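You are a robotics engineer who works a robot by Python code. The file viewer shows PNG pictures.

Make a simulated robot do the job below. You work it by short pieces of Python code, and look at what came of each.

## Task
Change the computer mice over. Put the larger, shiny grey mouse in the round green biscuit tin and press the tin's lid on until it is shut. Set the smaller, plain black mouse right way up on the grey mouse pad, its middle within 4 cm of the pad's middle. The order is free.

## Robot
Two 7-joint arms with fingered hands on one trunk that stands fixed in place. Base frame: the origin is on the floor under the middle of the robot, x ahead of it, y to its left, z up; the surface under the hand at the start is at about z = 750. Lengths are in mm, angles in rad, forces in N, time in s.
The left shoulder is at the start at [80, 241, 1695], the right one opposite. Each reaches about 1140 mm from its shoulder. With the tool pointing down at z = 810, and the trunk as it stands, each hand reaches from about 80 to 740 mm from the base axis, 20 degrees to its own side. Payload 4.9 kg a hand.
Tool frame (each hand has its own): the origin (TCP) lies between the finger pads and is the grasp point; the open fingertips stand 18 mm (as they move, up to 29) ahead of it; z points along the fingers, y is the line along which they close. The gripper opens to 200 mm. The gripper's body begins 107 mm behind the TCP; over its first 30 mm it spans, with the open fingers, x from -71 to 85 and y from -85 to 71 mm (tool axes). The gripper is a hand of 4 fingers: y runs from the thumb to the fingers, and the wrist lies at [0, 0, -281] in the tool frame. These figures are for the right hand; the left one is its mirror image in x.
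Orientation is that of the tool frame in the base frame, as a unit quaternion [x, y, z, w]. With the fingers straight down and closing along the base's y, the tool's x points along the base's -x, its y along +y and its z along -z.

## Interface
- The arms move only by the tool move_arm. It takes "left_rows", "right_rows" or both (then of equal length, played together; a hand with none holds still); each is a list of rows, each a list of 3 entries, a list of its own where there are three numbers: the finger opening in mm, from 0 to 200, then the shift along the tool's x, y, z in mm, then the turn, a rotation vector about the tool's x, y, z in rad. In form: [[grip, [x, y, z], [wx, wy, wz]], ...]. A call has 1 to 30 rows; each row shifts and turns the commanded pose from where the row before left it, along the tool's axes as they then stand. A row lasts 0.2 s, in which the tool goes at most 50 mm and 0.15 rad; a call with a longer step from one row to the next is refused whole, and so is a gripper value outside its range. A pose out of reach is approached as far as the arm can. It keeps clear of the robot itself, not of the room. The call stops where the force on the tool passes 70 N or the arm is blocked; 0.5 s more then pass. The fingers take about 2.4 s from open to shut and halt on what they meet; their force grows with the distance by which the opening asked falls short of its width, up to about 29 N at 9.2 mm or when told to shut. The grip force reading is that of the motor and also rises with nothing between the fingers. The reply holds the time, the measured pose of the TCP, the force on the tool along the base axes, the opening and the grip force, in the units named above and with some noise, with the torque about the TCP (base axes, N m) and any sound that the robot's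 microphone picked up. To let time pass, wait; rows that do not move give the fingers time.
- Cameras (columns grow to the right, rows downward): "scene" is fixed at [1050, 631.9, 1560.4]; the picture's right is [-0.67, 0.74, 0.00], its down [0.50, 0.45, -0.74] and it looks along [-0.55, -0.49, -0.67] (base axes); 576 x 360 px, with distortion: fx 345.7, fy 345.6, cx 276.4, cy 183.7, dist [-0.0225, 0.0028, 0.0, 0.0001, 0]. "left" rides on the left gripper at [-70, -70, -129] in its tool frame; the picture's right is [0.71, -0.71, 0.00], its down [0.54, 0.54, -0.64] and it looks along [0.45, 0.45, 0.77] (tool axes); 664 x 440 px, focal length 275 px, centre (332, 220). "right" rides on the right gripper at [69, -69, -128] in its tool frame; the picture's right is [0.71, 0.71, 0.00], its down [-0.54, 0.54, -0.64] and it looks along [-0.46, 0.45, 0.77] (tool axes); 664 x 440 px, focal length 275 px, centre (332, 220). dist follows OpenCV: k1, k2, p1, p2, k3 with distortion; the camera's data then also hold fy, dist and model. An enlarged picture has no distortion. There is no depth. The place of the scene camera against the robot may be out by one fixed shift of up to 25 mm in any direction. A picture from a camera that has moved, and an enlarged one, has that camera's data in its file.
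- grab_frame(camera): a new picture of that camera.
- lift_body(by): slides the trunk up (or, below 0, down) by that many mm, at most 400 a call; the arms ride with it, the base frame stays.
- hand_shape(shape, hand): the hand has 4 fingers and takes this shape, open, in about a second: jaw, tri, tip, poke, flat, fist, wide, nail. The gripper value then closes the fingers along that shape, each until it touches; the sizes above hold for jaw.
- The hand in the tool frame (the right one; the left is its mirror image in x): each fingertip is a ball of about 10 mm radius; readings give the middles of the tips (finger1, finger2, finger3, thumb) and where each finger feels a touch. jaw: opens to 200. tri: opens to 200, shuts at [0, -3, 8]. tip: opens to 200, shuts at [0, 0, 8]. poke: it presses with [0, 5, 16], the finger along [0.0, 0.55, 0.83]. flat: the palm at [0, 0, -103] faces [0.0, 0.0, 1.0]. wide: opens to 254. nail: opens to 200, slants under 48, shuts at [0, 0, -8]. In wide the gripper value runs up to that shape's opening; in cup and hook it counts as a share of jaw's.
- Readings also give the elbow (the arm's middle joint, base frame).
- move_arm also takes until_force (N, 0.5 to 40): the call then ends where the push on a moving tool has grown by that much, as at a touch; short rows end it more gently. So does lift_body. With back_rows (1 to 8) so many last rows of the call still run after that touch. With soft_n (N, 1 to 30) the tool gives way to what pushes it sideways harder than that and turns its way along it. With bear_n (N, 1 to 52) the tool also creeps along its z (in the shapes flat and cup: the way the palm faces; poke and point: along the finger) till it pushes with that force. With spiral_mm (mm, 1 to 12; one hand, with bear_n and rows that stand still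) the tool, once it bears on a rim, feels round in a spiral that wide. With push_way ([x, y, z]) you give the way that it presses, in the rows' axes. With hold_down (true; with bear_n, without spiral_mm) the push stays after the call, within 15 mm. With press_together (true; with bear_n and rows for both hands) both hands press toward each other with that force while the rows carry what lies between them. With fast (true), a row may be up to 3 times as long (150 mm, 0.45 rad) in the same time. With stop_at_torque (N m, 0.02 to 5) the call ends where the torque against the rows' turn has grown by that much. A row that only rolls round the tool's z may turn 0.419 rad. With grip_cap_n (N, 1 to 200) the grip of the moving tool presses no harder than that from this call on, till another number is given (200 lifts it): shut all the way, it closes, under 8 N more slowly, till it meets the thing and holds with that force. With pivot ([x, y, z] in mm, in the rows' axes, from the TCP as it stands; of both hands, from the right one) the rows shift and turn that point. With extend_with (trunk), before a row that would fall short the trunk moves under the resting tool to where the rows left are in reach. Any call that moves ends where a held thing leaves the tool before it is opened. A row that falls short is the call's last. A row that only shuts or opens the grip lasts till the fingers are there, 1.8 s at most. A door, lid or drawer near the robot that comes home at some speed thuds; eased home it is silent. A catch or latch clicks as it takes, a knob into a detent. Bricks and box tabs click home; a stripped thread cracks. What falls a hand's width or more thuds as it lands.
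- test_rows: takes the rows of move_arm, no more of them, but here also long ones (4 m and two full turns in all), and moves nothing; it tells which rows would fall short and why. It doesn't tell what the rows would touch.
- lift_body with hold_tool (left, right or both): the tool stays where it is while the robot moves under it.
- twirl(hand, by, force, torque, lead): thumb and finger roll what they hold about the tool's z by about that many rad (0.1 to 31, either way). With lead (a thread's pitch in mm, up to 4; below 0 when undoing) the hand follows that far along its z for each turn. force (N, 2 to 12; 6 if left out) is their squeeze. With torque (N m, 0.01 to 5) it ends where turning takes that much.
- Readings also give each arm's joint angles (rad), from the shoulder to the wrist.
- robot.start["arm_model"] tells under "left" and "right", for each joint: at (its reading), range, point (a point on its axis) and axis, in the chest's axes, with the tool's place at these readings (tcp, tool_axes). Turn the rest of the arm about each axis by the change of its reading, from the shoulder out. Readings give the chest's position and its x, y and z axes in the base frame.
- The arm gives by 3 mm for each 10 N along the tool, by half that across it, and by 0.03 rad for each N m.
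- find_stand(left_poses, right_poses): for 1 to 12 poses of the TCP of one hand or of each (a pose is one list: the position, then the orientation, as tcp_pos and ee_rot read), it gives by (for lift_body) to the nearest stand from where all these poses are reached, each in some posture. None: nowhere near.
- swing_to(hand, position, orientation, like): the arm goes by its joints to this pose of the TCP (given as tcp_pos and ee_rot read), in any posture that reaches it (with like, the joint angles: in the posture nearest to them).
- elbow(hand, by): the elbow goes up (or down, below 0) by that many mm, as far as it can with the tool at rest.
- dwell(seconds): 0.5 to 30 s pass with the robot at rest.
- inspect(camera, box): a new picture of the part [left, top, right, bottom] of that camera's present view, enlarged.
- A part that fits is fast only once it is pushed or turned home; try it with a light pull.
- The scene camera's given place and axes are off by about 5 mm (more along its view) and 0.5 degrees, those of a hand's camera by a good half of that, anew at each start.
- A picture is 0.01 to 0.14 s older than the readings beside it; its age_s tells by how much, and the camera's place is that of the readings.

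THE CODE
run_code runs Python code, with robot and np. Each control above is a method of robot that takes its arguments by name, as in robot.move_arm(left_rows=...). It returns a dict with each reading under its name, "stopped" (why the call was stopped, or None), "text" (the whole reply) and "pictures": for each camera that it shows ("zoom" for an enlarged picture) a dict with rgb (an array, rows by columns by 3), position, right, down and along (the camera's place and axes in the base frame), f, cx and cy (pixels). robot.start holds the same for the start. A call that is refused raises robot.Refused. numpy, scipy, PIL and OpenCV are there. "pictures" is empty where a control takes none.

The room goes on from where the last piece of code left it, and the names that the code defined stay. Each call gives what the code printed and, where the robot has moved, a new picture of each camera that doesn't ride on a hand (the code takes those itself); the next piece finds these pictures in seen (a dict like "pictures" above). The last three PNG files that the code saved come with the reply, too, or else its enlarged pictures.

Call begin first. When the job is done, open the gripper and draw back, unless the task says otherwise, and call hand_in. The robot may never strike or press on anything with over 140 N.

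Request:
begin()

```text
The code runs in /workdir/runs/start0.
t: 0.0
left_tcp_pos: [485.5, 547.6, 1101.0]
left_ee_rot: [0.0, 1.0, 0.0, -0.001]
left_contact_force: [-0.4, -0.1, -0.7]
left_torque: [-0.03, 0.04, 0.0]
left_opening: 199.9
left_finger_force: 0.0
left_shape: jaw
left_fingertips: [[-109.4, -0.2, 7.9], [-0.5, 109.4, 8.1], [109.9, -0.9, 8.7], [-0.3, -109.7, 8.0]]
left_joint angles: [-0.45, 0.684, 1.62, 1.822, -0.691, -1.733, 0.253]
left_elbow: [350.9, 157.8, 1348.6]
right_tcp_pos: [634.8, -341.7, 1088.3]
right_ee_rot: [0.0, 1.0, 0.0, -0.001]
right_contact_force: [-1.3, 0.5, 0.0]
right_torque: [0.05, 0.04, -0.03]
right_opening: 200.1
right_finger_force: 0.1
right_shape: jaw
right_fingertips: [[108.7, 0.2, 8.2], [0.8, 108.7, 8.4], [-109.5, -0.6, 8.3], [0.1, -109.8, 8.3]]
right_joint angles: [0.621, 0.297, -0.55, 1.642, 0.162, -1.89, -1.609]
right_elbow: [227.0, -319.3, 1278.6]
trunk travel left (down, up): [-713.0, 127.0]
chest position: [6.5, -0.9, 1695.7]
chest axes: [[1.0, -0.0002, -0.0039], [0.0002, 1.0, 0.0001], [0.0039, -0.0001, 1.0]]
at 0 s; pictures: scene
```

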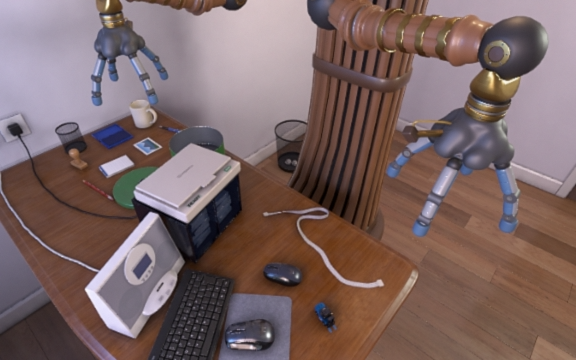

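```python
import numpy as np
from PIL import Image
print(robot.start.keys())
for k,v in robot.start['pictures']['scene'].items():
    if k!='rgb': print(k,v)
print(robot.start['arm_model'])
def save(p,name):
    Image.fromarray(p['rgb']).save(name)
r=robot.grab_frame(camera='left'); pl=r['pictures']['left']; save(pl,'l0.png')
r=robot.grab_frame(camera='right'); pr=r['pictures']['right']; save(pr,'r0.png')
for p in (pl,pr): print({k:v for k,v in p.items() if k!='rgb'})
r=robot.inspect(camera='scene',box=[90,110,260,230]); z=r['pictures']['zoom']; save(z,'z0.png'); print({k:v for k,v in z.items() if k!='rgb'}, z['rgb'].shape)
```

```text
dict_keys(['stopped', 'text', 't', 'left_tcp_pos', 'left_ee_rot', 'left_contact_force', 'left_torque', 'left_opening', 'left_finger_force', 'left_shape', 'left_fingertips', 'left_joint angles', 'left_elbow', 'right_tcp_pos', 'right_ee_rot', 'right_contact_force', 'right_torque', 'right_opening', 'right_finger_force', 'right_shape', 'right_fingertips', 'right_joint angles', 'right_elbow', 'trunk travel left (down, up)', 'chest position', 'chest axes', 'pictures', 'arm_model'])
position [1050.   631.9 1560.4]
right [-0.6685  0.7437  0.    ]
down [ 0.5013  0.4506 -0.7387]
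along [-0.5493 -0.4938 -0.6741]
f 345.7
cx 276.4
cy 183.7
fy 345.6
dist [-0.0225  0.0028  0.      0.0001  0.    ]
model radial
age_s 0.092
{'left': {'at': [-0.45047, 0.68417, 1.61967, 1.8216, -0.6915, -1.73364, 0.25237], 'range': [[-1.8675, 1.8675], [-1.15192, 2.16421], [-2.56563, 2.56563], [0.03491, 2.56563], [-2.86234, 2.86234], [-2.00713, 2.00713], [-3.00197, 3.00197]], 'point': [[73.0, 241.0, 110.7], [73.4, 241.0, 0.4], [150.1, 204.1, -103.2], [345.8, 155.9, -346.4], [405.4, 280.4, -356.1], [474.5, 548.6, -310.2], [475.0, 548.6, -380.2]], 'axis': [[-0.0039, 0.0001, 1.0], [-0.4354, -0.9002, -0.0016], [-0.572, 0.2752, 0.7727], [0.7156, -0.2929, 0.6341], [-0.2463, -0.9553, -0.1633], [0.968, -0.2507, 0.0064], [-0.0066, 0.0004, 1.0]], 'slides': [False, False, False, False, False, False, False], 'tcp': [476.4, 548.5, -590.9], 'tool_axes': [[-1.0, 0.001, -0.0066], [0.001, 1.0, -0.0004], [0.0066, -0.0004, -1.0]]}, 'right': {'at': [0.62099, 0.29706, -0.54995, 1.64183, 0.16197, -1.89037, -1.60972], 'range': [[-1.8675, 1.8675], [-1.15192, 2.16421], [-2.56563, 2.56563], [0.03491, 2.56563], [-2.86234, 2.86234], [-2.00713, 2.00713], [-3.00197, 3.00197]], 'point': [[73.0, -240.8, 110.8], [73.4, -240.8, 0.4], [105.8, -263.7, -127.7], [221.5, -319.1, -416.3], [359.4, -331.1, -412.6], [625.1, -341.5, -322.7], [625.6, -341.5, -392.7]], 'axis': [[0.0039, -0.0001, -1.0], [-0.5818, -0.8133, -0.0022], [0.2418, -0.1704, -0.9553], [-0.0902, -0.9841, 0.1527], [0.9466, -0.037, 0.3204], [-0.039, -0.9992, 0.0], [0.0066, -0.0002, -1.0]], 'slides': [False, False, False, False, False, False, False], 'tcp': [626.9, -341.6, -603.4], 'tool_axes': [[-1.0, 0.0001, -0.0066], [0.0001, 1.0, -0.0002], [0.0066, -0.0002, -1.0]]}}
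{'position': array([ 555.6,  478.9, 1228.7]), 'right': array([-0.7086, -0.7056,  0.0022]), 'down': array([-0.5392,  0.5435,  0.6433]), 'along': array([-0.4551,  0.4547, -0.7655]), 'f': 274.8, 'cx': 332.0, 'cy': 220.0, 'age_s': 0.088}
{'position': array([ 566.6, -412. , 1216.2]), 'right': array([-0.7065,  0.7077,  0.001 ]), 'down': array([0.5426, 0.5407, 0.6428]), 'along': array([ 0.4545,  0.4547, -0.766 ]), 'f': 274.8, 'cx': 332.0, 'cy': 220.0, 'age_s': 0.096}
{'position': array([1050. ,  631.9, 1560.4]), 'right': array([-0.6685,  0.7437,  0.    ]), 'down': array([ 0.5013,  0.4506, -0.7387]), 'along': array([-0.5493, -0.4938, -0.6741]), 'f': 1024.2, 'cx': 590.5, 'cy': 220.1, 'age_s': 0.092} (358, 576, 3)
at 0 s; pictures: l0.png, r0.png, z0.png
```

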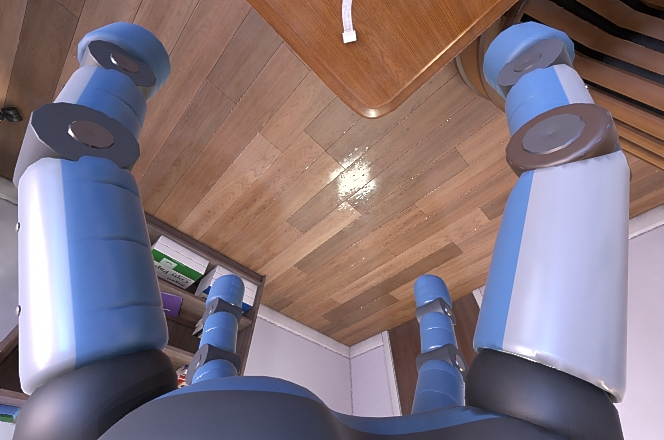

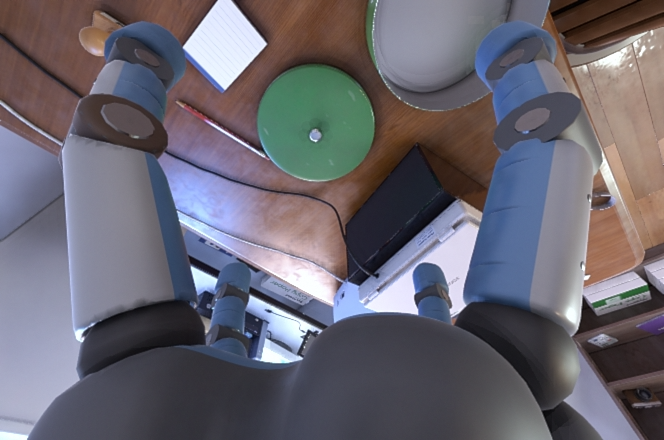

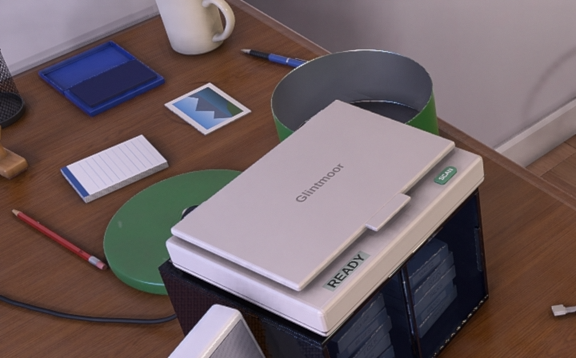

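```python
r=robot.inspect(camera='scene',box=[200,250,360,360]); z1=r['pictures']['zoom']; save(z1,'z1.png')
r=robot.inspect(camera='right',box=[230,0,560,220]); z2=r['pictures']['zoom']; save(z2,'z2.png')
r=robot.inspect(camera='scene',box=[0,80,440,360]); z3=r['pictures']['zoom']; save(z3,'z3.png')
for p in (z1,z2,z3): print({k:v for k,v in p.items() if k!='rgb'}, p['rgb'].shape)
```

```text
{'position': array([1050. ,  631.9, 1560.4]), 'right': array([-0.6685,  0.7437,  0.    ]), 'down': array([ 0.5013,  0.4506, -0.7387]), 'along': array([-0.5493, -0.4938, -0.6741]), 'f': 1114.4, 'cx': 276.3, 'cy': -214.2, 'age_s': 0.092} (358, 576, 3)
{'position': array([ 566.6, -412. , 1216.2]), 'right': array([-0.7065,  0.7077,  0.001 ]), 'down': array([0.5426, 0.5407, 0.6428]), 'along': array([ 0.4545,  0.4547, -0.766 ]), 'f': 549.7, 'cx': 206.0, 'cy': 440.0, 'age_s': 0.096} (440, 664, 3)
{'position': array([1050. ,  631.9, 1560.4]), 'right': array([-0.6685,  0.7437,  0.    ]), 'down': array([ 0.5013,  0.4506, -0.7387]), 'along': array([-0.5493, -0.4938, -0.6741]), 'f': 434.6, 'cx': 361.1, 'cy': 132.3, 'age_s': 0.092} (358, 576, 3)
at 0 s; pictures: z1.png, z2.png, z3.png
```

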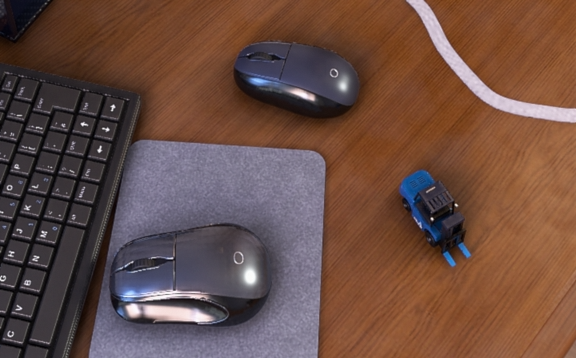

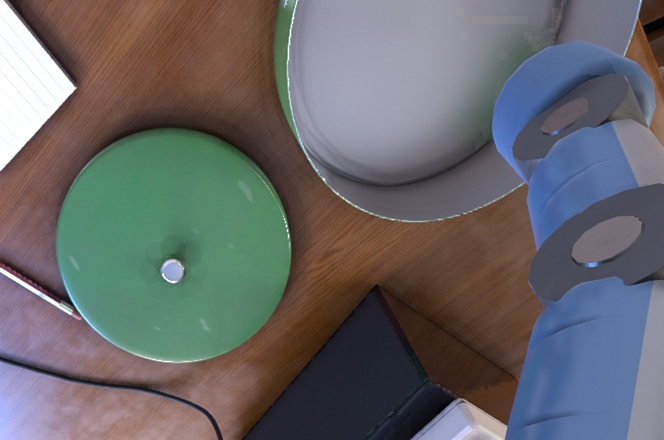

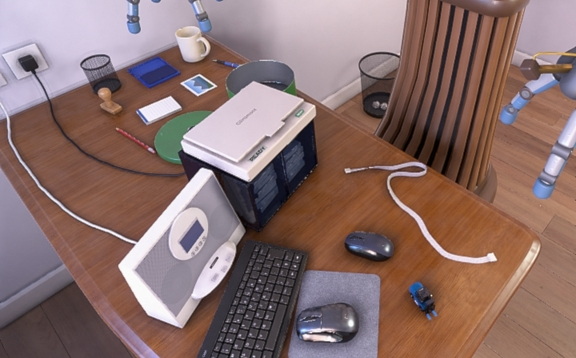

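```python
from scipy.spatial.transform import Rotation as Rot
import cv2
np.set_printoptions(precision=1,suppress=True)
def ray(p,u,v):
    x=(u-p['cx'])/p['f']; y=(v-p['cy'])/p.get('fy',p['f'])
    if 'dist' in p and p['dist'] is not None:
        K=np.eye(3); q=cv2.undistortPoints(np.array([[[x,y]]],float),K,np.array(p['dist'],float))[0,0]; x,y=q
    d=np.array(p['right'])*x+np.array(p['down'])*y+np.array(p['along'])
    return np.array(p['position'],float), d/np.linalg.norm(d)
def bp(p,u,v,z):
    o,d=ray(p,u,v); return o+d*(z-o[2])/d[2]
def proj(p,X):
    d=np.array(X,float)-np.array(p['position']); w=d@np.array(p['along'])
    return np.array([p['cx']+p['f']*(d@np.array(p['right']))/w, p['cy']+p['f']*(d@np.array(p['down']))/w])
def tri(*obs):
    A=np.zeros((3,3));b=np.zeros(3); rs=[]
    for p,u,v in obs:
        o,d=ray(p,u,v); M=np.eye(3)-np.outer(d,d); A+=M; b+=M@o; rs.append((o,M))
    X=np.linalg.solve(A,b); return X,[round(float(np.linalg.norm(M@(X-o))),1) for o,M in rs]
print('grey',bp(z1,190,272,770),bp(z1,110,275,765),bp(z1,270,265,765))
print('black',bp(z1,297,78,770),bp(z1,234,62,762),bp(z1,358,92,762))
print('pad',bp(z1,132,139,752),bp(z1,327,152,752),bp(z1,318,357,752),bp(z1,89,357,752))
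print('toy',bp(z1,432,210,770))
print('knob',bp(z2,172,271,790), 'lid',bp(z2,57,244,765),bp(z2,291,244,765),bp(z2,174,128,765),bp(z2,174,362,765))
print('knob tri',tri((z2,172,271),(z,190,209)))
for h in (820,840,860): print('tin',h,bp(z,271,100,h),bp(z,434,85,h),bp(z,360,50,h), bp(z2,288,70,h),bp(z2,420,221,h))
print('scanner corners',tri((z2,377,287),(z,160,266)))
for uv in [(338,100),(483,157),(325,334),(167,240)]: print(bp(z,*uv,950))
```

```text
grey [828.8 350.4 770. ] [867.2 307.7 765. ] [785.4 387.9 765. ]
black [658.1 302.3 770. ] [677.7 249.7 762. ] [630.7 344.7 762. ]
pad [779.5 233.8 752. ] [684.1 356.9 752. ] [806.3 451.4 752. ] [911.8 334.1 752. ]
toy [676.1 451.2 770. ]
knob [ 713.2 -303.8  790. ] lid [ 771.7 -380.2  765. ] [ 635.4 -243.6  765. ] [ 641.5 -369.5  765. ] [ 786.9 -234.7  765. ]
knob tri (array([ 711. , -298.3,  779.2]), [6.4, 6.4])
tin 820 [ 546.5 -349.4  820. ] [ 391.  -224.3  820. ] [ 402.7 -356.4  820. ] [ 561.3 -347.1  820. ] [ 552.4 -212.4  820. ]
tin 840 [ 560.1 -322.9  840. ] [ 408.8 -201.2  840. ] [ 420.1 -329.7  840. ] [ 561.5 -350.4  840. ] [ 553.1 -222.4  840. ]
tin 860 [ 573.7 -296.4  860. ] [ 426.6 -178.1  860. ] [ 437.6 -303.   860. ] [ 561.8 -353.7  860. ] [ 553.8 -232.5  860. ]
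scanner corners (array([ 692.6, -203.3,  793.2]), [92.1, 92.1])
[ 589.4 -126.6  950. ]
[554.7  49.6 950. ]
[791.5 118.2 950. ]
[816.7 -70.8 950. ]
at 0 s; pictures: none, as the robot has not moved
```

```python
def Rdown(yaw):  # tool pointing down, rotated by yaw (deg) about base z from the start orientation
    return Rot.from_euler('z',yaw,degrees=True)*Rot.from_quat([0,1,0,0])
def pose(p,R): return [float(x) for x in p]+[float(x) for x in R.as_quat()]
for yaw in (-90,-45,0,45):
    try:
        r=robot.find_stand(left_poses=[pose([828,350,765],Rdown(yaw)),pose([828,350,1000],Rdown(yaw)),pose([658,302,765],Rdown(yaw)),pose([480,-290,770],Rdown(yaw)),pose([480,-290,1050],Rdown(yaw))],
                       right_poses=[pose([711,-300,780],Rdown(0)),pose([480,-290,850],Rdown(0))])
        print(yaw,r['text'])
    except Exception as e: print(yaw,e)
```

```text
-90 by: -700.0
-45 by: -700.0
0 by: None
45 by: -700.0
at 0 s; pictures: scene
```

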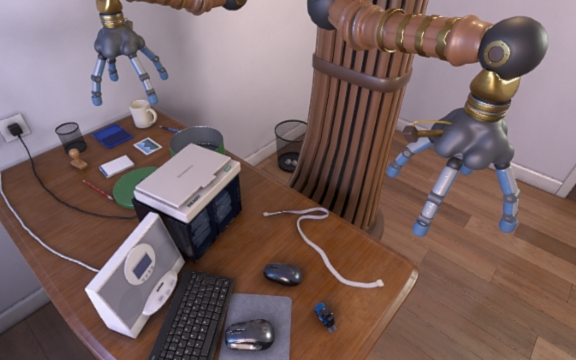

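```python
for nm,p in [('grey',[828,350,765]),('greyup',[828,350,950]),('black',[658,302,765]),('tin',[480,-290,770]),('tinup',[480,-290,1000]),('mid',[400,0,1000])]:
    out=[]
    for yaw in (-135,-90,-45,0,45,90,135,180):
        r=robot.find_stand(left_poses=[pose(p,Rdown(yaw))]); out.append(r['text'].replace('by: ',''))
    print('L',nm,out)
for nm,p in [('lid',[711,-300,775]),('lidup',[711,-300,950]),('tin',[480,-290,770]),('tinup',[480,-290,1000]),('black',[658,302,765]),('free',[480,100,765])]:
    out=[]
    for yaw in (-135,-90,-45,0,45,90,135,180):
        r=robot.find_stand(right_poses=[pose(p,Rdown(yaw))]); out.append(r['text'].replace('by: ',''))
    print('R',nm,out)
```

```text
L grey ['-600.0', '-600.0', '-600.0', '-600.0', '-600.0', '-600.0', '-600.0', '-600.0']
L greyup ['-400.0', '-400.0', '-400.0', '-400.0', '-400.0', '-400.0', '-400.0', '-400.0']
L black ['-300.0', '-300.0', '-300.0', '-300.0', '-300.0', '-300.0', '-300.0', '-300.0']
L tin ['-700.0', '-700.0', '-700.0', 'None', '-700.0', '-700.0', '-700.0', '-700.0']
L tinup ['-500.0', '-400.0', '-500.0', 'None', '-500.0', '-400.0', '-500.0', '-400.0']
L mid ['0.0', '0.0', '0.0', '0.0', '0.0', '0.0', '0.0', '0.0']
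R lid ['-400.0', '-400.0', '-400.0', '-400.0', '-400.0', '-400.0', '-400.0', '-400.0']
R lidup ['-200.0', '-200.0', '-200.0', '-200.0', '-200.0', '-200.0', '-200.0', '-200.0']
R tin ['-100.0', '-100.0', '-100.0', '-100.0', '-100.0', '-100.0', '-100.0', '-100.0']
R tinup ['0.0', '0.0', '0.0', '0.0', '0.0', '0.0', '0.0', '0.0']
R black ['-600.0', '-600.0', '-600.0', '-600.0', '-600.0', '-600.0', '-600.0', '-600.0']
R free ['-200.0', '-200.0', '-200.0', '-200.0', '-200.0', '-200.0', '-200.0', '-200.0']
at 0 s; pictures: scene
```

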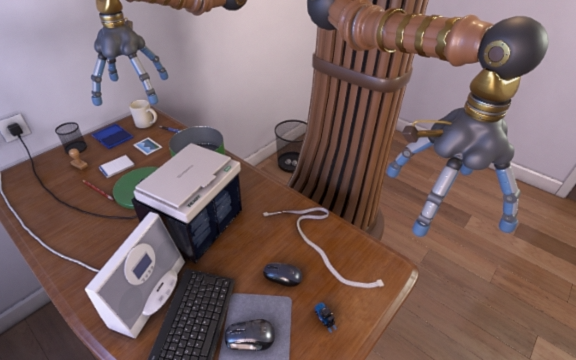

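```python
def rd(r,h):
    return f"{h}: pos {np.array(r[h+'_tcp_pos'])} F {np.array(r[h+'_contact_force'])} open {r[h+'_opening']} ff {r[h+'_finger_force']} tips {r[h+'_fingertips']}"
ims=[]
for sh in ('tri','tip','jaw'):
    r=robot.hand_shape(shape=sh,hand='left'); print(sh,r['left_fingertips'])
    r=robot.move_arm(left_rows=[[90,[0,0,0],[0,0,0]]]); print(sh,r['left_opening'],r['left_fingertips'])
    zz=robot.inspect(camera='scene',box=[360,60,560,260])['pictures']['zoom']; ims.append(zz['rgb'][:,90:490])
print(r['text'])
Image.fromarray(np.hstack(ims)).save('shapes.png')
```

```text
tri [[-109.4, -0.2, 7.9], [-0.5, 109.4, 8.1], [109.9, -0.9, 8.7], [-0.3, -109.7, 8.0]]
tri 90.0 [[-53.5, -0.5, 8.5], [0.2, 53.6, 8.2], [53.8, 0.2, 8.3], [-0.7, -55.0, 7.6]]
tip [[-141.6, 0.2, -9.9], [0.1, 107.6, 7.3], [141.8, 0.1, -10.2], [0.4, -108.1, 9.5]]
tip 90.4 [[-145.5, 0.8, -13.2], [-0.4, 53.9, 8.6], [146.7, 0.1, -13.0], [0.3, -54.6, 9.1]]
jaw [[-110.6, -0.1, 8.8], [0.6, 109.0, 9.7], [110.9, -0.2, 7.5], [0.3, -107.0, 9.7]]
jaw 90.4 [[-53.8, 0.5, 7.9], [0.2, 54.4, 7.7], [54.5, 0.8, 7.5], [0.2, -55.2, 8.1]]
t: 11.4
left_tcp_pos: [484.7, 546.9, 1101.2]
left_ee_rot: [0.0, 1.0, 0.0, -0.001]
left_contact_force: [1.0, 0.0, 0.1]
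left_mean force: [-0.06, 0.12, -0.03]
left_torque: [-0.03, 0.01, 0.02]
left_opening: 90.4
left_finger_force: 0.1
left_shape: jaw
left_fingertips: [[-53.8, 0.5, 7.9], [0.2, 54.4, 7.7], [54.5, 0.8, 7.5], [0.2, -55.2, 8.1]]
left_joint angles: [-0.454, 0.684, 1.621, 1.826, -0.693, -1.737, 0.251]
left_elbow: [351.0, 157.1, 1348.1]
right_tcp_pos: [634.6, -341.7, 1088.5]
right_ee_rot: [0.0, 1.0, 0.0, -0.001]
right_contact_force: [-0.1, 0.6, 0.4]
right_mean force: [-0.08, 0.27, 0.16]
right_torque: [-0.01, 0.0, 0.0]
right_opening: 200.1
right_finger_force: 0.0
right_shape: jaw
right_fingertips: [[108.7, 0.2, 8.2], [0.8, 108.7, 8.4], [-109.5, -0.6, 8.3], [0.1, -109.8, 8.3]]
right_joint angles: [0.621, 0.297, -0.55, 1.642, 0.162, -1.892, -1.609]
right_elbow: [230.1, -318.2, 1275.6]
left joints allow a turn about the tool's z of: [3.84, -3.142]
trunk travel left (down, up): [-713.0, 127.0]
chest position: [6.6, -0.9, 1695.7]
chest axes: [[1.0, 0.0, -0.0039], [0.0, 1.0, 0.0001], [0.0039, -0.0001, 1.0]]
at 11 s; pictures: scene, shapes.png
```

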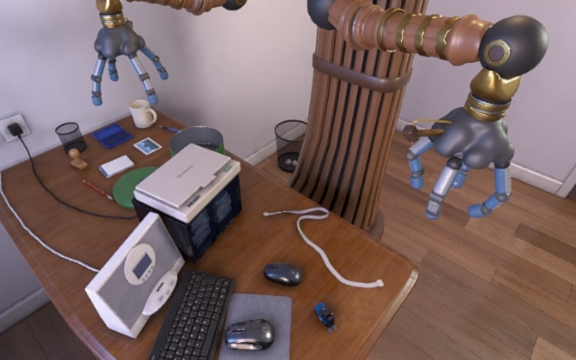

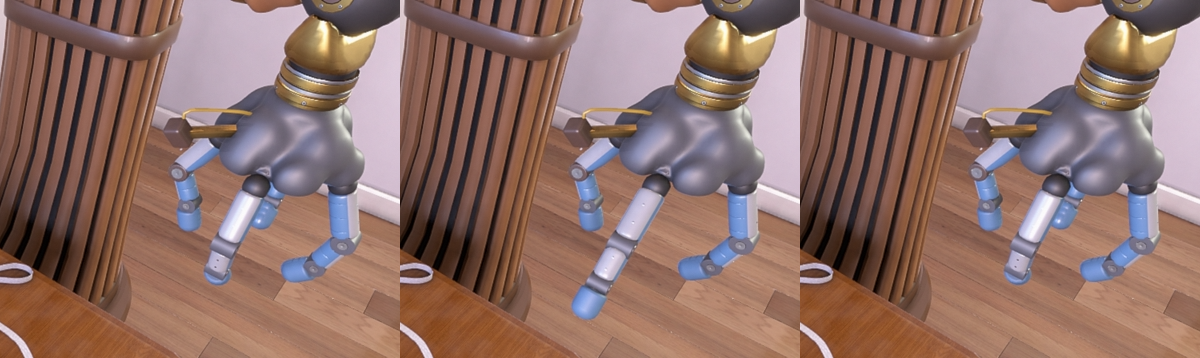

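```python
r=robot.inspect(camera='scene',box=[390,130,530,230]); zf=r['pictures']['zoom']
tcp=np.array(r['left_tcp_pos']) if 'left_tcp_pos' in r else np.array([484.7,546.9,1101.2])
im=cv2.resize(zf['rgb'],None,fx=2,fy=2,interpolation=cv2.INTER_CUBIC)
# grid in the plane of the y fingers
for rr in range(40,121,20):
    for zt in range(-120,21,20):
        u,v=proj(zf,tcp+[0,rr,-zt])*2
        cv2.circle(im,(int(u),int(v)),2,(255,0,0) if rr!=80 else (255,255,0),-1)
        if rr==120: cv2.putText(im,str(zt),(int(u)+5,int(v)),0,0.4,(255,0,0),1)
for t in [[0,54.4,-7.7],[0,-55,-8],[54,0,-8],[-54,0,-8]]:
    u,v=proj(zf,tcp+t)*2; cv2.circle(im,(int(u),int(v)),4,(0,255,0),-1)
Image.fromarray(im).save('f.png')
```

```text
at 11 s; pictures: f.png
```

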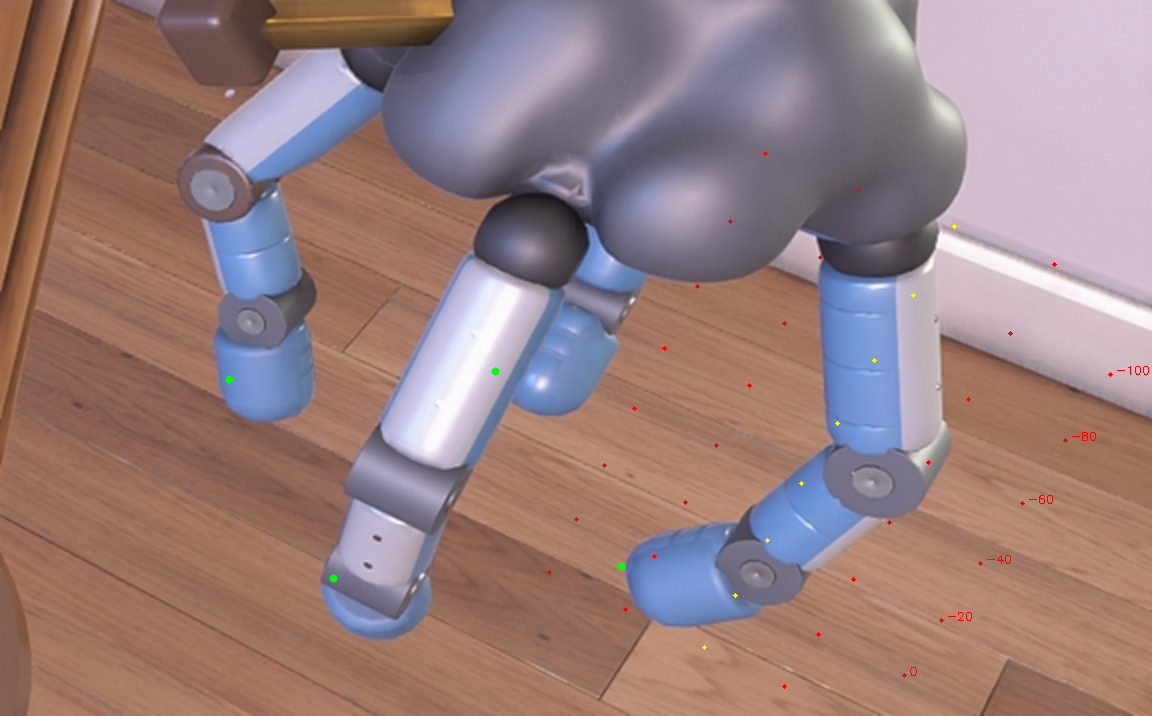

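```python
S={}
def upd(r):
    for k,v in r.items():
        if k not in('pictures',): S[k]=v
    return r
upd(robot.dwell(seconds=0.5))
G={'left':90,'right':200}
def cur(h): return np.array(S[h+'_tcp_pos'],float), Rot.from_quat(S[h+'_ee_rot'])
def mkrows(h,p,R=None,grip=None,step=40,astep=0.13,start=None):
    p0,R0=start if start is not None else cur(h)
    if R is None: R=R0
    p=np.array(p,float); g=G[h] if grip is None else grip
    w=(R0.inv()*R).as_rotvec()
    n=max(1,int(np.ceil(np.linalg.norm(p-p0)/step)),int(np.ceil(np.linalg.norm(w)/astep)))
    rows=[];Rc=R0
    for i in range(n):
        d=Rc.inv().apply((p-p0)/n)
        rows.append([float(g),[float(x) for x in d],[float(x) for x in w/n]])
        Rc=Rc*Rot.from_rotvec(w/n)
    return rows
def test(h,p,R=None,**k):
    rows=mkrows(h,p,R,**k); return robot.test_rows(**{h+'_rows':rows[:30]})['text']
def go(h,p,R=None,grip=None,step=40,astep=0.13,quiet=False,**kw):
    rows=mkrows(h,p,R,grip,step,astep)
    if grip is not None: G[h]=grip
    for i in range(0,len(rows),30):
        r=upd(robot.move_arm(**{h+'_rows':rows[i:i+30]},**kw))
        if r['stopped']: print('STOPPED',r['stopped']); break
    if not quiet: st(h)
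    return r
def st(h):
    p,R=cur(h); z=R.apply([0,0,1]); x=R.apply([-1,0,0])
    print(h,'pos',p,'yaw %.1f'%np.degrees(np.arctan2(x[1],x[0])),'z',np.round(z*100,1),'F',np.array(S[h+'_contact_force']),'open',S[h+'_opening'],'ff',S[h+'_finger_force'],'elbow',np.array(S[h+'_elbow']),'chest z',S['chest position'][2])
def grip(h,g,**kw):
    G[h]=g; r=upd(robot.move_arm(**{h+'_rows':[[float(g),[0,0,0],[0,0,0]]]},**kw)); return r
def shot(h,name=None):
    p=robot.grab_frame(camera=h)['pictures'][h]
    if name: save(p,name)
    return p
def zoom(c,box,name=None):
    p=robot.inspect(camera=c,box=[int(b) for b in box])['pictures']['zoom']
    if name: save(p,name)
    return p
print(test('right',[480,-360,1080],Rdown(0)))
go('right',[480,-360,1080],Rdown(0))
t1=shot('right','t1.png')
t1z=zoom('right',[182,0,482,200],'t1z.png')
```

```text
every row is in reach
right fingertips at the last pose, as now bent (base frame): [[371.0, -360.0, 1071.0], [480.0, -251.0, 1071.0], [589.0, -360.0, 1071.0], [480.0, -470.0, 1071.0]]
right pos [ 480.9 -359.1 1079.6] yaw 0.0 z [   0.6    0.  -100. ] F [ 0.2  0.7 -0.2] open 200.1 ff 0.2 elbow [  97.4 -234.3 1248.9] chest z 1694.9
at 13 s; pictures: scene, t1.png, t1z.png
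```

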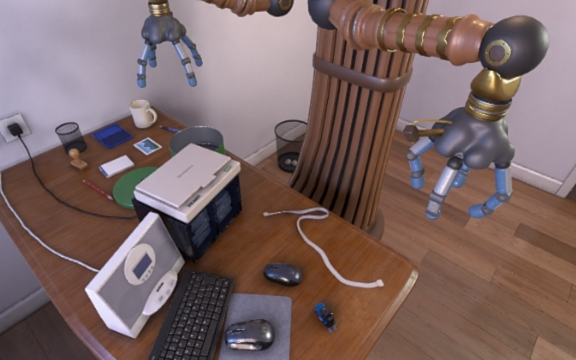

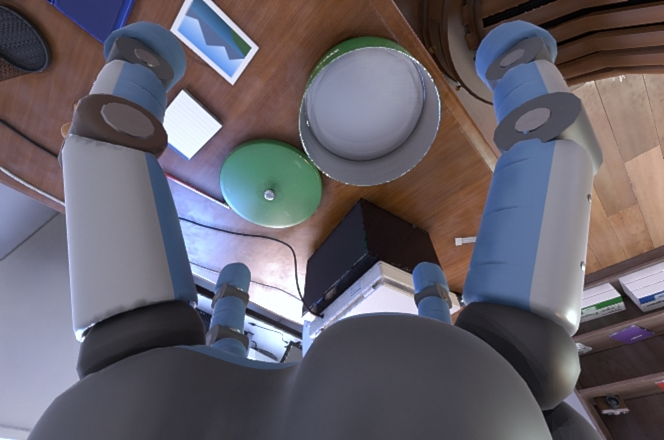

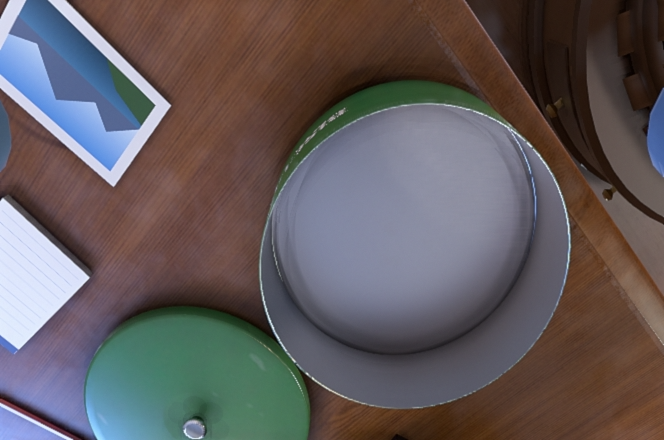

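```python
from scipy.optimize import least_squares
def fitcirc(obs,x0,fixz=None):
    def res(x):
        z=x[2] if fixz is None else fixz
        out=[]
        for p,pts in obs:
            for u,v in pts:
                X=bp(p,u,v,z); out.append(np.hypot(X[0]-x[0],X[1]-x[1])-x[3])
        if fixz is not None: out.append(x[2]-fixz)
        return np.array(out)
    s=least_squares(res,x0); return s.x,np.round(s.fun,1)
def circ(c,n=180):
    a=np.linspace(0,2*np.pi,n,endpoint=False); return np.c_[c[0]+c[3]*np.cos(a),c[1]+c[3]*np.sin(a),np.full(n,c[2])]
def draw(p,sets,name,sc=2,crop=None):
    im=cv2.resize(p['rgb'],None,fx=sc,fy=sc,interpolation=cv2.INTER_CUBIC)
    cols=[(255,0,0),(255,255,0),(0,255,255),(255,0,255),(0,255,0)]
    for i,P in enumerate(sets):
        for X in P:
            u,v=(proj(p,X)+0.5)*sc-0.5
            if abs(u)<5000 and abs(v)<5000: cv2.circle(im,(int(round(u)),int(round(v))),1,cols[i%5],-1)
    if crop: im=im[crop[1]*sc:crop[3]*sc,crop[0]*sc:crop[2]*sc]
    if name: Image.fromarray(im).save(name)
    return im
rimA=[(425,103),(570,235),(405,408),(260,270),(300,367),(512,128),(530,343),(300,160)]
rimB=[(288,70),(420,221),(296,0),(320,178),(520,186),(640,10)]
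tinc,e=fitcirc([(t1z,rimA),(z2,rimB)],[480,-290,840,85]); print(tinc,e)
bot=[(400,353),(290,290),(520,270),(340,340),(470,328),(535,200)]
botB=[(390,185),(320,160),(470,155)]
print(fitcirc([(t1z,bot),(z2,botB)],[480,-290,750,85]))
print('knob',tri((z2,172,271),(t1z,194,429)))
print('notepad corner',tri((z2,76,88),(t1z,91,273)))
draw(t1z,[circ(tinc),circ([tinc[0],tinc[1],750,tinc[3]])],'d1.png'); _=draw(z2,[circ(tinc),circ([tinc[0],tinc[1],750,tinc[3]])],'d2.png')
```

```text
[ 484.8 -285.1  821.4   99. ] [-0.8  0.5 -0.1 -0.4 -0.3 -0.1 -1.9  0.4 -0.4 -0.2  0.4  1.   0.7  1.2]
(array([ 484.1, -283.8,  735.4,   97.7]), array([ 0.6, -0.4, -0.2,  0.3, -0.5,  0.4,  0.2, -0.1, -0.3]))
knob (array([ 722.9, -296.5,  761.8]), [0.1, 0.1])
notepad corner (array([ 679.6, -436.5,  730.9]), [0.2, 0.2])
at 13 s; pictures: d1.png, d2.png
```

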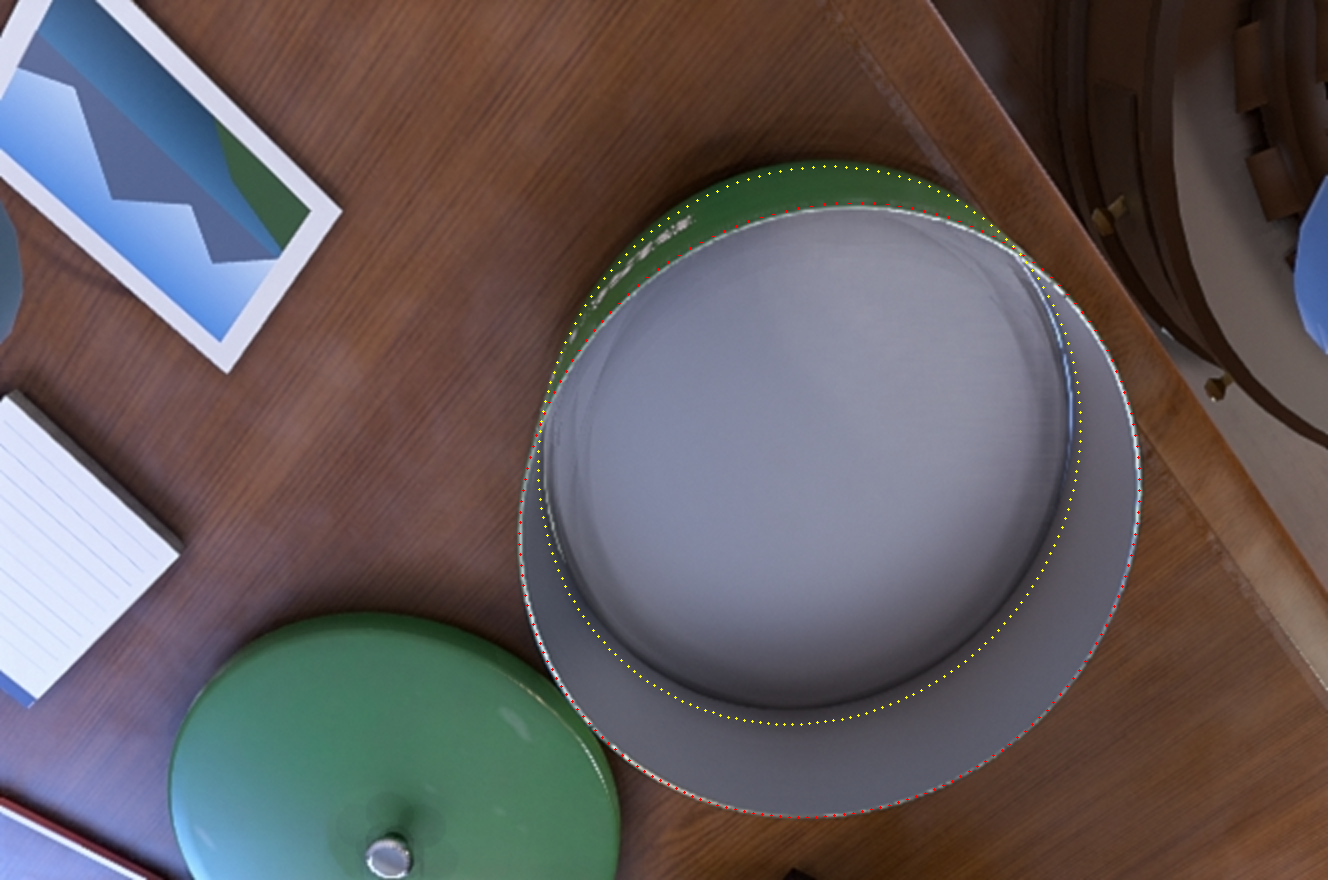

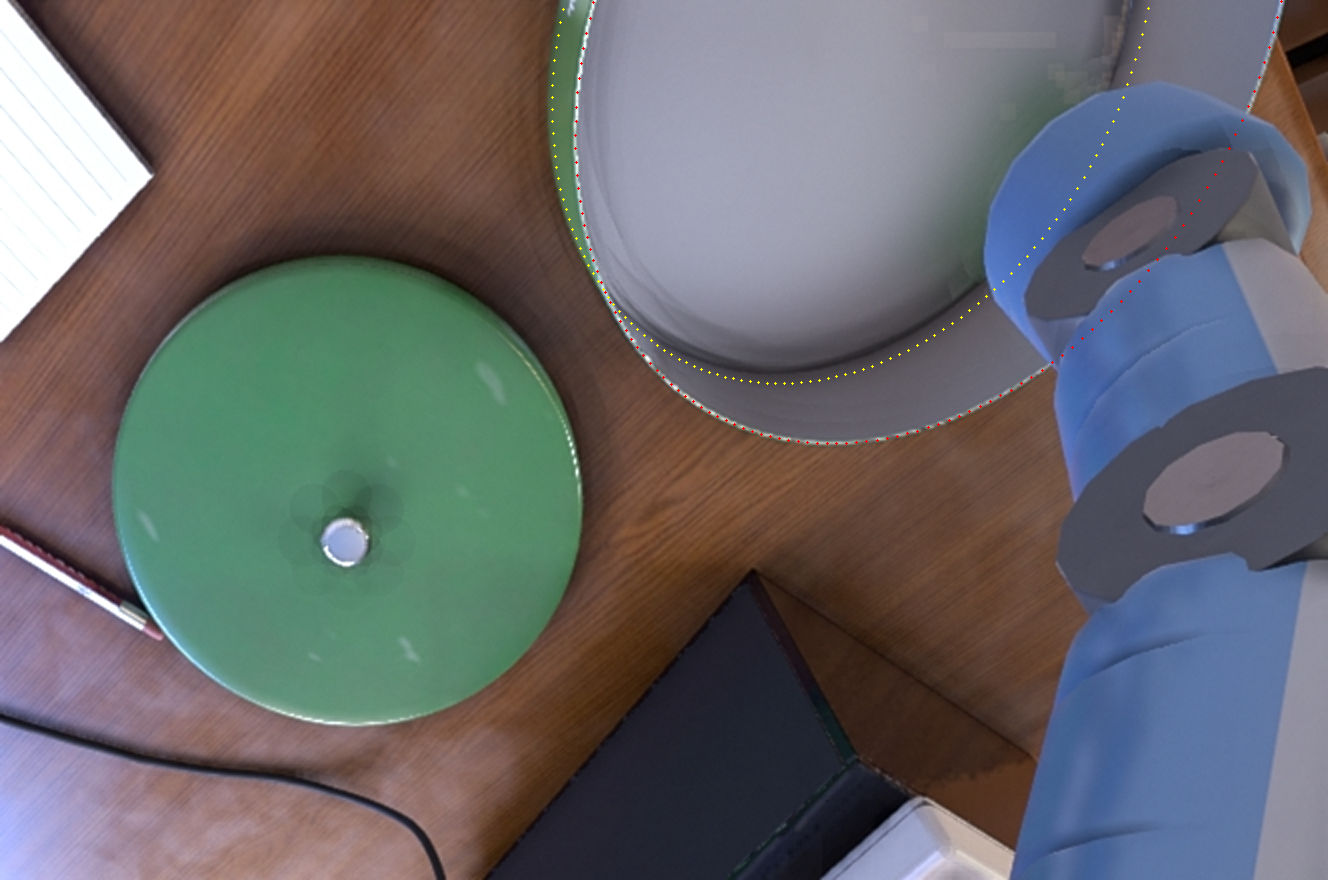

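```python
r=upd(robot.lift_body(by=-300,hold_tool='both')); print(r['text'])
```

```text
t: 14.2
left_tcp_pos: [483.9, 549.0, 1102.9]
left_ee_rot: [0.0, 1.0, 0.0, -0.001]
left_contact_force: [0.6, -0.7, 0.7]
left_torque: [-0.01, -0.01, 0.01]
left_opening: 90.9
left_finger_force: 0.1
left_shape: jaw
left_fingertips: [[-55.6, -0.4, 8.3], [0.0, 54.9, 8.6], [54.6, 0.1, 8.2], [-0.6, -53.9, 7.2]]
left_joint angles: [-0.443, 0.696, 1.597, 1.852, -0.71, -1.768, 0.239]
left_elbow: [352.5, 154.4, 1333.5]
right_tcp_pos: [483.3, -360.9, 1079.0]
right_ee_rot: [0.0, 1.0, -0.001, -0.001]
right_contact_force: [0.8, 0.8, -0.8]
right_torque: [0.0, 0.01, -0.03]
right_opening: 200.1
right_finger_force: 0.1
right_shape: jaw
right_fingertips: [[108.7, 0.2, 8.2], [0.8, 108.7, 8.4], [-109.5, -0.6, 8.3], [0.1, -109.8, 8.3]]
right_joint angles: [0.815, -0.051, -0.506, 2.037, -0.026, -1.991, -1.89]
right_elbow: [105.4, -236.3, 1226.4]
right hand out of reach, approached as far as the arm can: row 1
trunk travel left (down, up): [-695.0, 145.0]
chest position: [5.3, 1.2, 1676.9]
chest axes: [[1.0, 0.0, -0.0033], [0.0, 1.0, -0.0001], [0.0033, 0.0001, 1.0]]
at 14 s; pictures: scene
```

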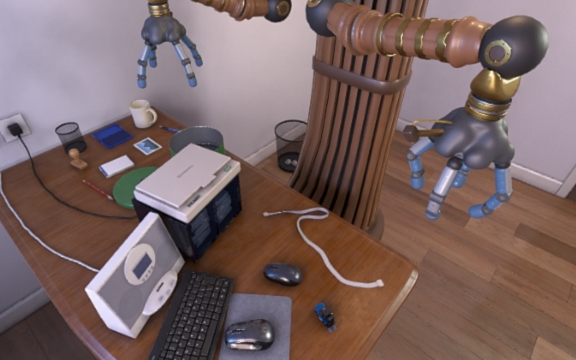

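```python
sc=seen['scene']
print('table corner',bp(z3,212,35,740), bp(z3,130,66,740), bp(z3,540,245,740), bp(z3,400,155,740),bp(z3,0,135,740),bp(z3,110,330,740))
print('wall-floor',bp(sc,255,166,0),bp(sc,275,152,0),bp(sc,5,330,0),bp(sc,45,303,0),bp(sc,520,176,0),bp(sc,570,193,0))
AM=robot.start['arm_model']
def fk(h,q,chest=None):
    m=AM[h]; T=np.eye(4); pts=[]
    for i in range(7):
        a=np.array(m['axis'][i]); a=a/np.linalg.norm(a); p=np.array(m['point'][i])
        pts.append(T[:3,:3]@p+T[:3,3])
        R=Rot.from_rotvec(a*(q[i]-m['at'][i])).as_matrix(); M=np.eye(4); M[:3,:3]=R; M[:3,3]=p-R@p
        T=T@M
    tcp=T[:3,:3]@np.array(m['tcp'])+T[:3,3]; Rm=T[:3,:3]@np.array(m['tool_axes']).T
    c=np.array(S['chest position'],float) if chest is None else np.array([6,0,chest],float)
    A=np.array(S['chest axes']).T
    return A@tcp+c, Rot.from_matrix(A@Rm), [A@x+c for x in pts]
for h in ('left','right'):
    p,R,pts=fk(h,S[h+'_joint angles']); print(p,R.as_quat(),pts[3],S[h+'_elbow'])
def ik(h,p,R,chest,q0,ez=None,wq=1.0):
    rg=np.array(AM[h]['range']); q0=np.clip(np.array(q0,float),rg[:,0]+0.021,rg[:,1]-0.021)
    def res(q):
        P,Q,pts=fk(h,q,chest)
        r=list(P-p)+list((Q*R.inv()).as_rotvec()*300)+list((q-q0)*wq)
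        if ez is not None: r.append((pts[3][2]-ez)*0.02)
        return np.array(r)
    s=least_squares(res,q0,bounds=(rg[:,0]+0.02,rg[:,1]-0.02))
    P,Q,pts=fk(h,s.x,chest)
    return s.x,np.linalg.norm(P-p),pts[3]
def f2(q): return '['+' '.join('%.2f'%x for x in q)+']'
for chest in (1400,1300,1200):
  for nm,p,yaw in [('grey',[828,350,750],-89),('greyup',[828,350,950],-89),('mid',[480,100,1000],-89),('tinup',[484,-284,950],-89),('tin',[484,-284,750],-89)]:
    q,e,el=ik('left',np.array(p),Rdown(yaw),chest,S['left_joint angles'])
    print(chest,nm,f2(q),'%.1f'%e,el)
```

```text
table corner [ 353.  -738.6  740. ] [ 655.  -768.1  740. ] [391.8 564.8 740. ] [378.9 167.2 740. ] [1061.2 -708.6  740. ] [1102.8   48.3  740. ]
wall-floor [-258.6 -748.6    0. ] [-475. -753.    0.] [1365.1 -773.6    0. ] [1182.2 -774.7    0. ] [-1410.3   692.8     0. ] [-1449.1   990.8     0. ]
[ 479.9  549.7 1103.2] [0. 1. 0. 0.] [ 354.9  157.1 1333.3] [352.5, 154.4, 1333.5]
[ 477.1 -358.6 1079.3] [0. 1. 0. 0.] [ 102.7 -235.7 1228.6] [105.4, -236.3, 1226.4]
1400 grey [-0.17 0.97 1.16 0.65 -0.89 -1.31 -0.42] 0.0 [ 458.1  213.8 1160.3]
1400 greyup [-0.32 1.04 1.05 1.11 -0.86 -1.73 -0.56] 0.0 [ 466.7  149.9 1191.7]
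1400 mid [-1.47 0.93 1.54 2.26 -1.06 -1.99 -0.65] 0.0 [ 155.4 -111.3 1132.2]
1400 tinup [-1.57 0.88 1.10 1.51 -0.81 -1.89 0.37] 0.0 [ 118.5 -115.6 1129.9]
1400 tin [-1.55 0.78 1.27 1.19 -0.74 -1.50 0.47] 0.0 [ 127.1  -81.3 1091. ]
1300 grey [-0.29 0.98 1.11 0.95 -0.84 -1.55 -0.51] 0.0 [ 456.6  168.8 1067.2]
1300 greyup [-0.32 1.13 0.98 1.19 -0.91 -1.88 -0.60] 0.0 [ 483.1  142.8 1129.5]
1300 mid [-1.39 1.14 1.38 2.31 -1.36 -1.99 -0.82] 0.0 [ 193.9 -154.9 1121.7]
1300 tinup [-1.56 1.03 1.08 1.57 -0.97 -1.99 0.28] 0.0 [ 118.9 -151.3 1085.1]
1300 tin [-1.58 0.82 1.20 1.38 -0.76 -1.70 0.42] 0.0 [ 115.   -96.1 1005.5]
1200 grey [-0.32 1.04 1.05 1.11 -0.86 -1.73 -0.56] 0.0 [466.7 149.9 991.7]
1200 greyup [-0.31 1.25 0.95 1.20 -1.00 -1.99 -0.64] 0.0 [ 501.4  140.3 1084.1]
1200 mid [-1.33 1.34 1.22 2.29 -1.62 -1.99 -0.91] 0.0 [ 220.5 -176.1 1111.7]
1200 tinup [-1.59 1.25 1.14 1.58 -1.23 -1.99 0.16] 0.0 [ 110.6 -189.6 1076.5]
1200 tin [-1.57 0.88 1.10 1.51 -0.81 -1.89 0.37] 0.0 [ 118.5 -115.6  929.9]
at 14 s; pictures: none, as the robot has not moved
```

```python
print('scanner lower corner',tri((pr,459,200),(t1,380,262)))
print('box top corner',tri((z2,428,380),(t1,368,255)))
print('box bottom corner',tri((z2,377,286),(t1,361,198)))
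print('box top corner2',tri((pr,347,280),(t1,303,308)))
for h in (880,900,920):
    print(h,[bp(z,*uv,h) for uv in [(338,100),(483,157),(325,334),(167,240)]])
```

```text
scanner lower corner (array([ 600. , -132. ,  909.3]), [0.3, 0.3])
box top corner (array([ 608. , -153.2,  900.9]), [1.3, 1.3])
box bottom corner (array([ 608.3, -149.6,  740.5]), [0.7, 0.7])
box top corner2 (array([882.6, -55.6, 842. ]), [6.7, 6.7])
880 [array([ 536.6, -213.5,  880. ]), array([497.9, -17.1, 880. ]), array([761.9,  59.3, 880. ]), array([ 789.9, -151.4,  880. ])]
900 [array([ 551.7, -188.7,  900. ]), array([514.2,   1.9, 900. ]), array([770.3,  76.1, 900. ]), array([ 797.6, -128.4,  900. ])]
920 [array([ 566.8, -163.8,  920. ]), array([530.4,  21. , 920. ]), array([778.8,  92.9, 920. ]), array([ 805.2, -105.3,  920. ])]
at 14 s; pictures: none, as the robot has not moved
```

```python
RV=[]
def view(h,lst,tag):
    a=zoom(h,[167,0,497,220],f'{tag}{len(lst)}.png'); upd(robot.dwell(seconds=0.5)); a['tcp'],a['R']=cur(h); lst.append(a); return a
def view(h,lst,tag):
    upd(robot.dwell(seconds=0.5)); a=zoom(h,[167,0,497,220],f'{tag}{len(lst)}.png'); a['tcp'],a['R']=cur(h); lst.append(a); return a
for p,yaw in [([560,-380,1020],0),([560,-270,1020],-90)]:
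    t=test('right',p,Rdown(yaw)); print(t)
    if 'every row' not in t: break
    go('right',p,Rdown(yaw)); view('right',RV,'rv')
```

```text
every row is in reach
right fingertips at the last pose, as now bent (base frame): [[449.0, -379.0, 1011.0], [558.0, -270.0, 1012.0], [667.0, -379.0, 1012.0], [558.0, -489.0, 1012.0]]
right pos [ 557.1 -378.  1019. ] yaw 0.0 z [   0.    -0.2 -100. ] F [ 0.4 -0.3 -1.5] open 200.1 ff 0.0 elbow [ 153.4 -286.3 1236.3] chest z 1676.9
every row is in reach
right fingertips at the last pose, as now bent (base frame): [[560.0, -162.0, 1013.0], [669.0, -271.0, 1014.0], [560.0, -380.0, 1013.0], [450.0, -271.0, 1013.0]]
right pos [ 559.1 -268.4 1021.1] yaw -90.2 z [   0.1    0.4 -100. ] F [0.3 0.3 0.3] open 200.1 ff 0.1 elbow [ 147.8 -255.8 1233.2] chest z 1677.3
at 19 s; pictures: scene, rv0.png, rv1.png
```

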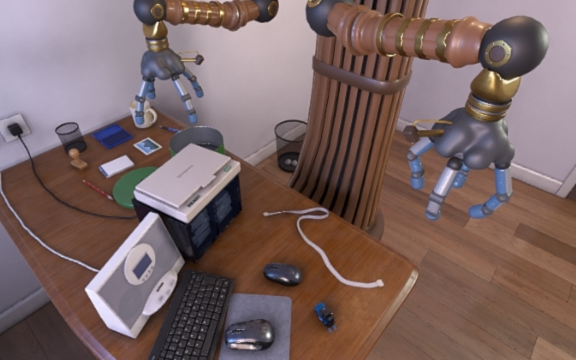

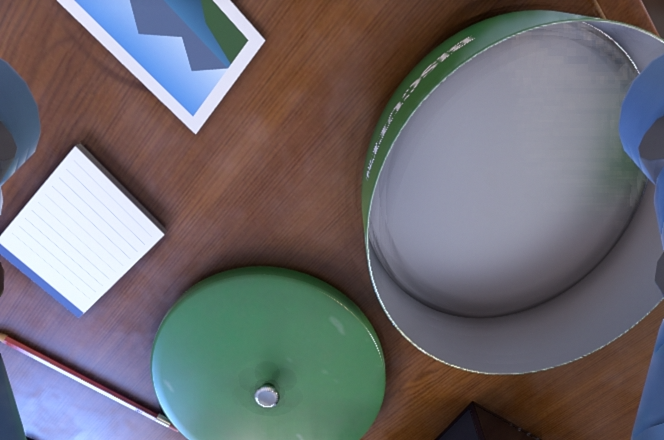

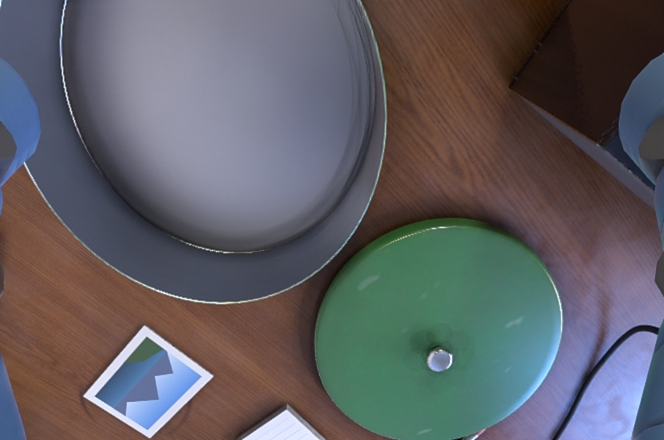

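```python
for p,yaw in [([660,-250,1020],-180),([640,-330,1020],-225),([640,-380,1020],-265)]:
    t=test('right',p,Rdown(yaw)); print(t)
    if 'every row' not in t: break
    go('right',p,Rdown(yaw)); view('right',RV,'rv')
```

```text
every row is in reach
right fingertips at the last pose, as now bent (base frame): [[768.0, -251.0, 1014.0], [659.0, -360.0, 1014.0], [550.0, -251.0, 1013.0], [659.0, -141.0, 1014.0]]
right pos [ 658.2 -251.1 1020.4] yaw 179.9 z [   0.4   -0.2 -100. ] F [-0.1 -0.4  0.4] open 200.1 ff 0.0 elbow [ 240.9 -276.  1258.7] chest z 1676.6
every row is in reach
right fingertips at the last pose, as now bent (base frame): [[718.0, -407.0, 1013.0], [564.0, -407.0, 1013.0], [564.0, -253.0, 1013.0], [719.0, -252.0, 1013.0]]
right pos [ 641.9 -329.7 1020.4] yaw 135.2 z [  -0.1    0.3 -100. ] F [-0.2  0.2  0.2] open 200.1 ff 0.0 elbow [ 229.  -281.5 1258. ] chest z 1676.6
every row is in reach
right fingertips at the last pose, as now bent (base frame): [[648.0, -489.0, 1013.0], [530.0, -390.0, 1012.0], [630.0, -272.0, 1013.0], [749.0, -371.0, 1013.0]]
right pos [ 638.6 -381.6 1021.2] yaw 94.8 z [   0.3   -0.6 -100. ] F [-0.3  0.5  0.5] open 200.1 ff 0.2 elbow [ 228.3 -288.5 1257.6] chest z 1676.5
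at 28 s; pictures: scene, rv2.png, rv3.png, rv4.png
```

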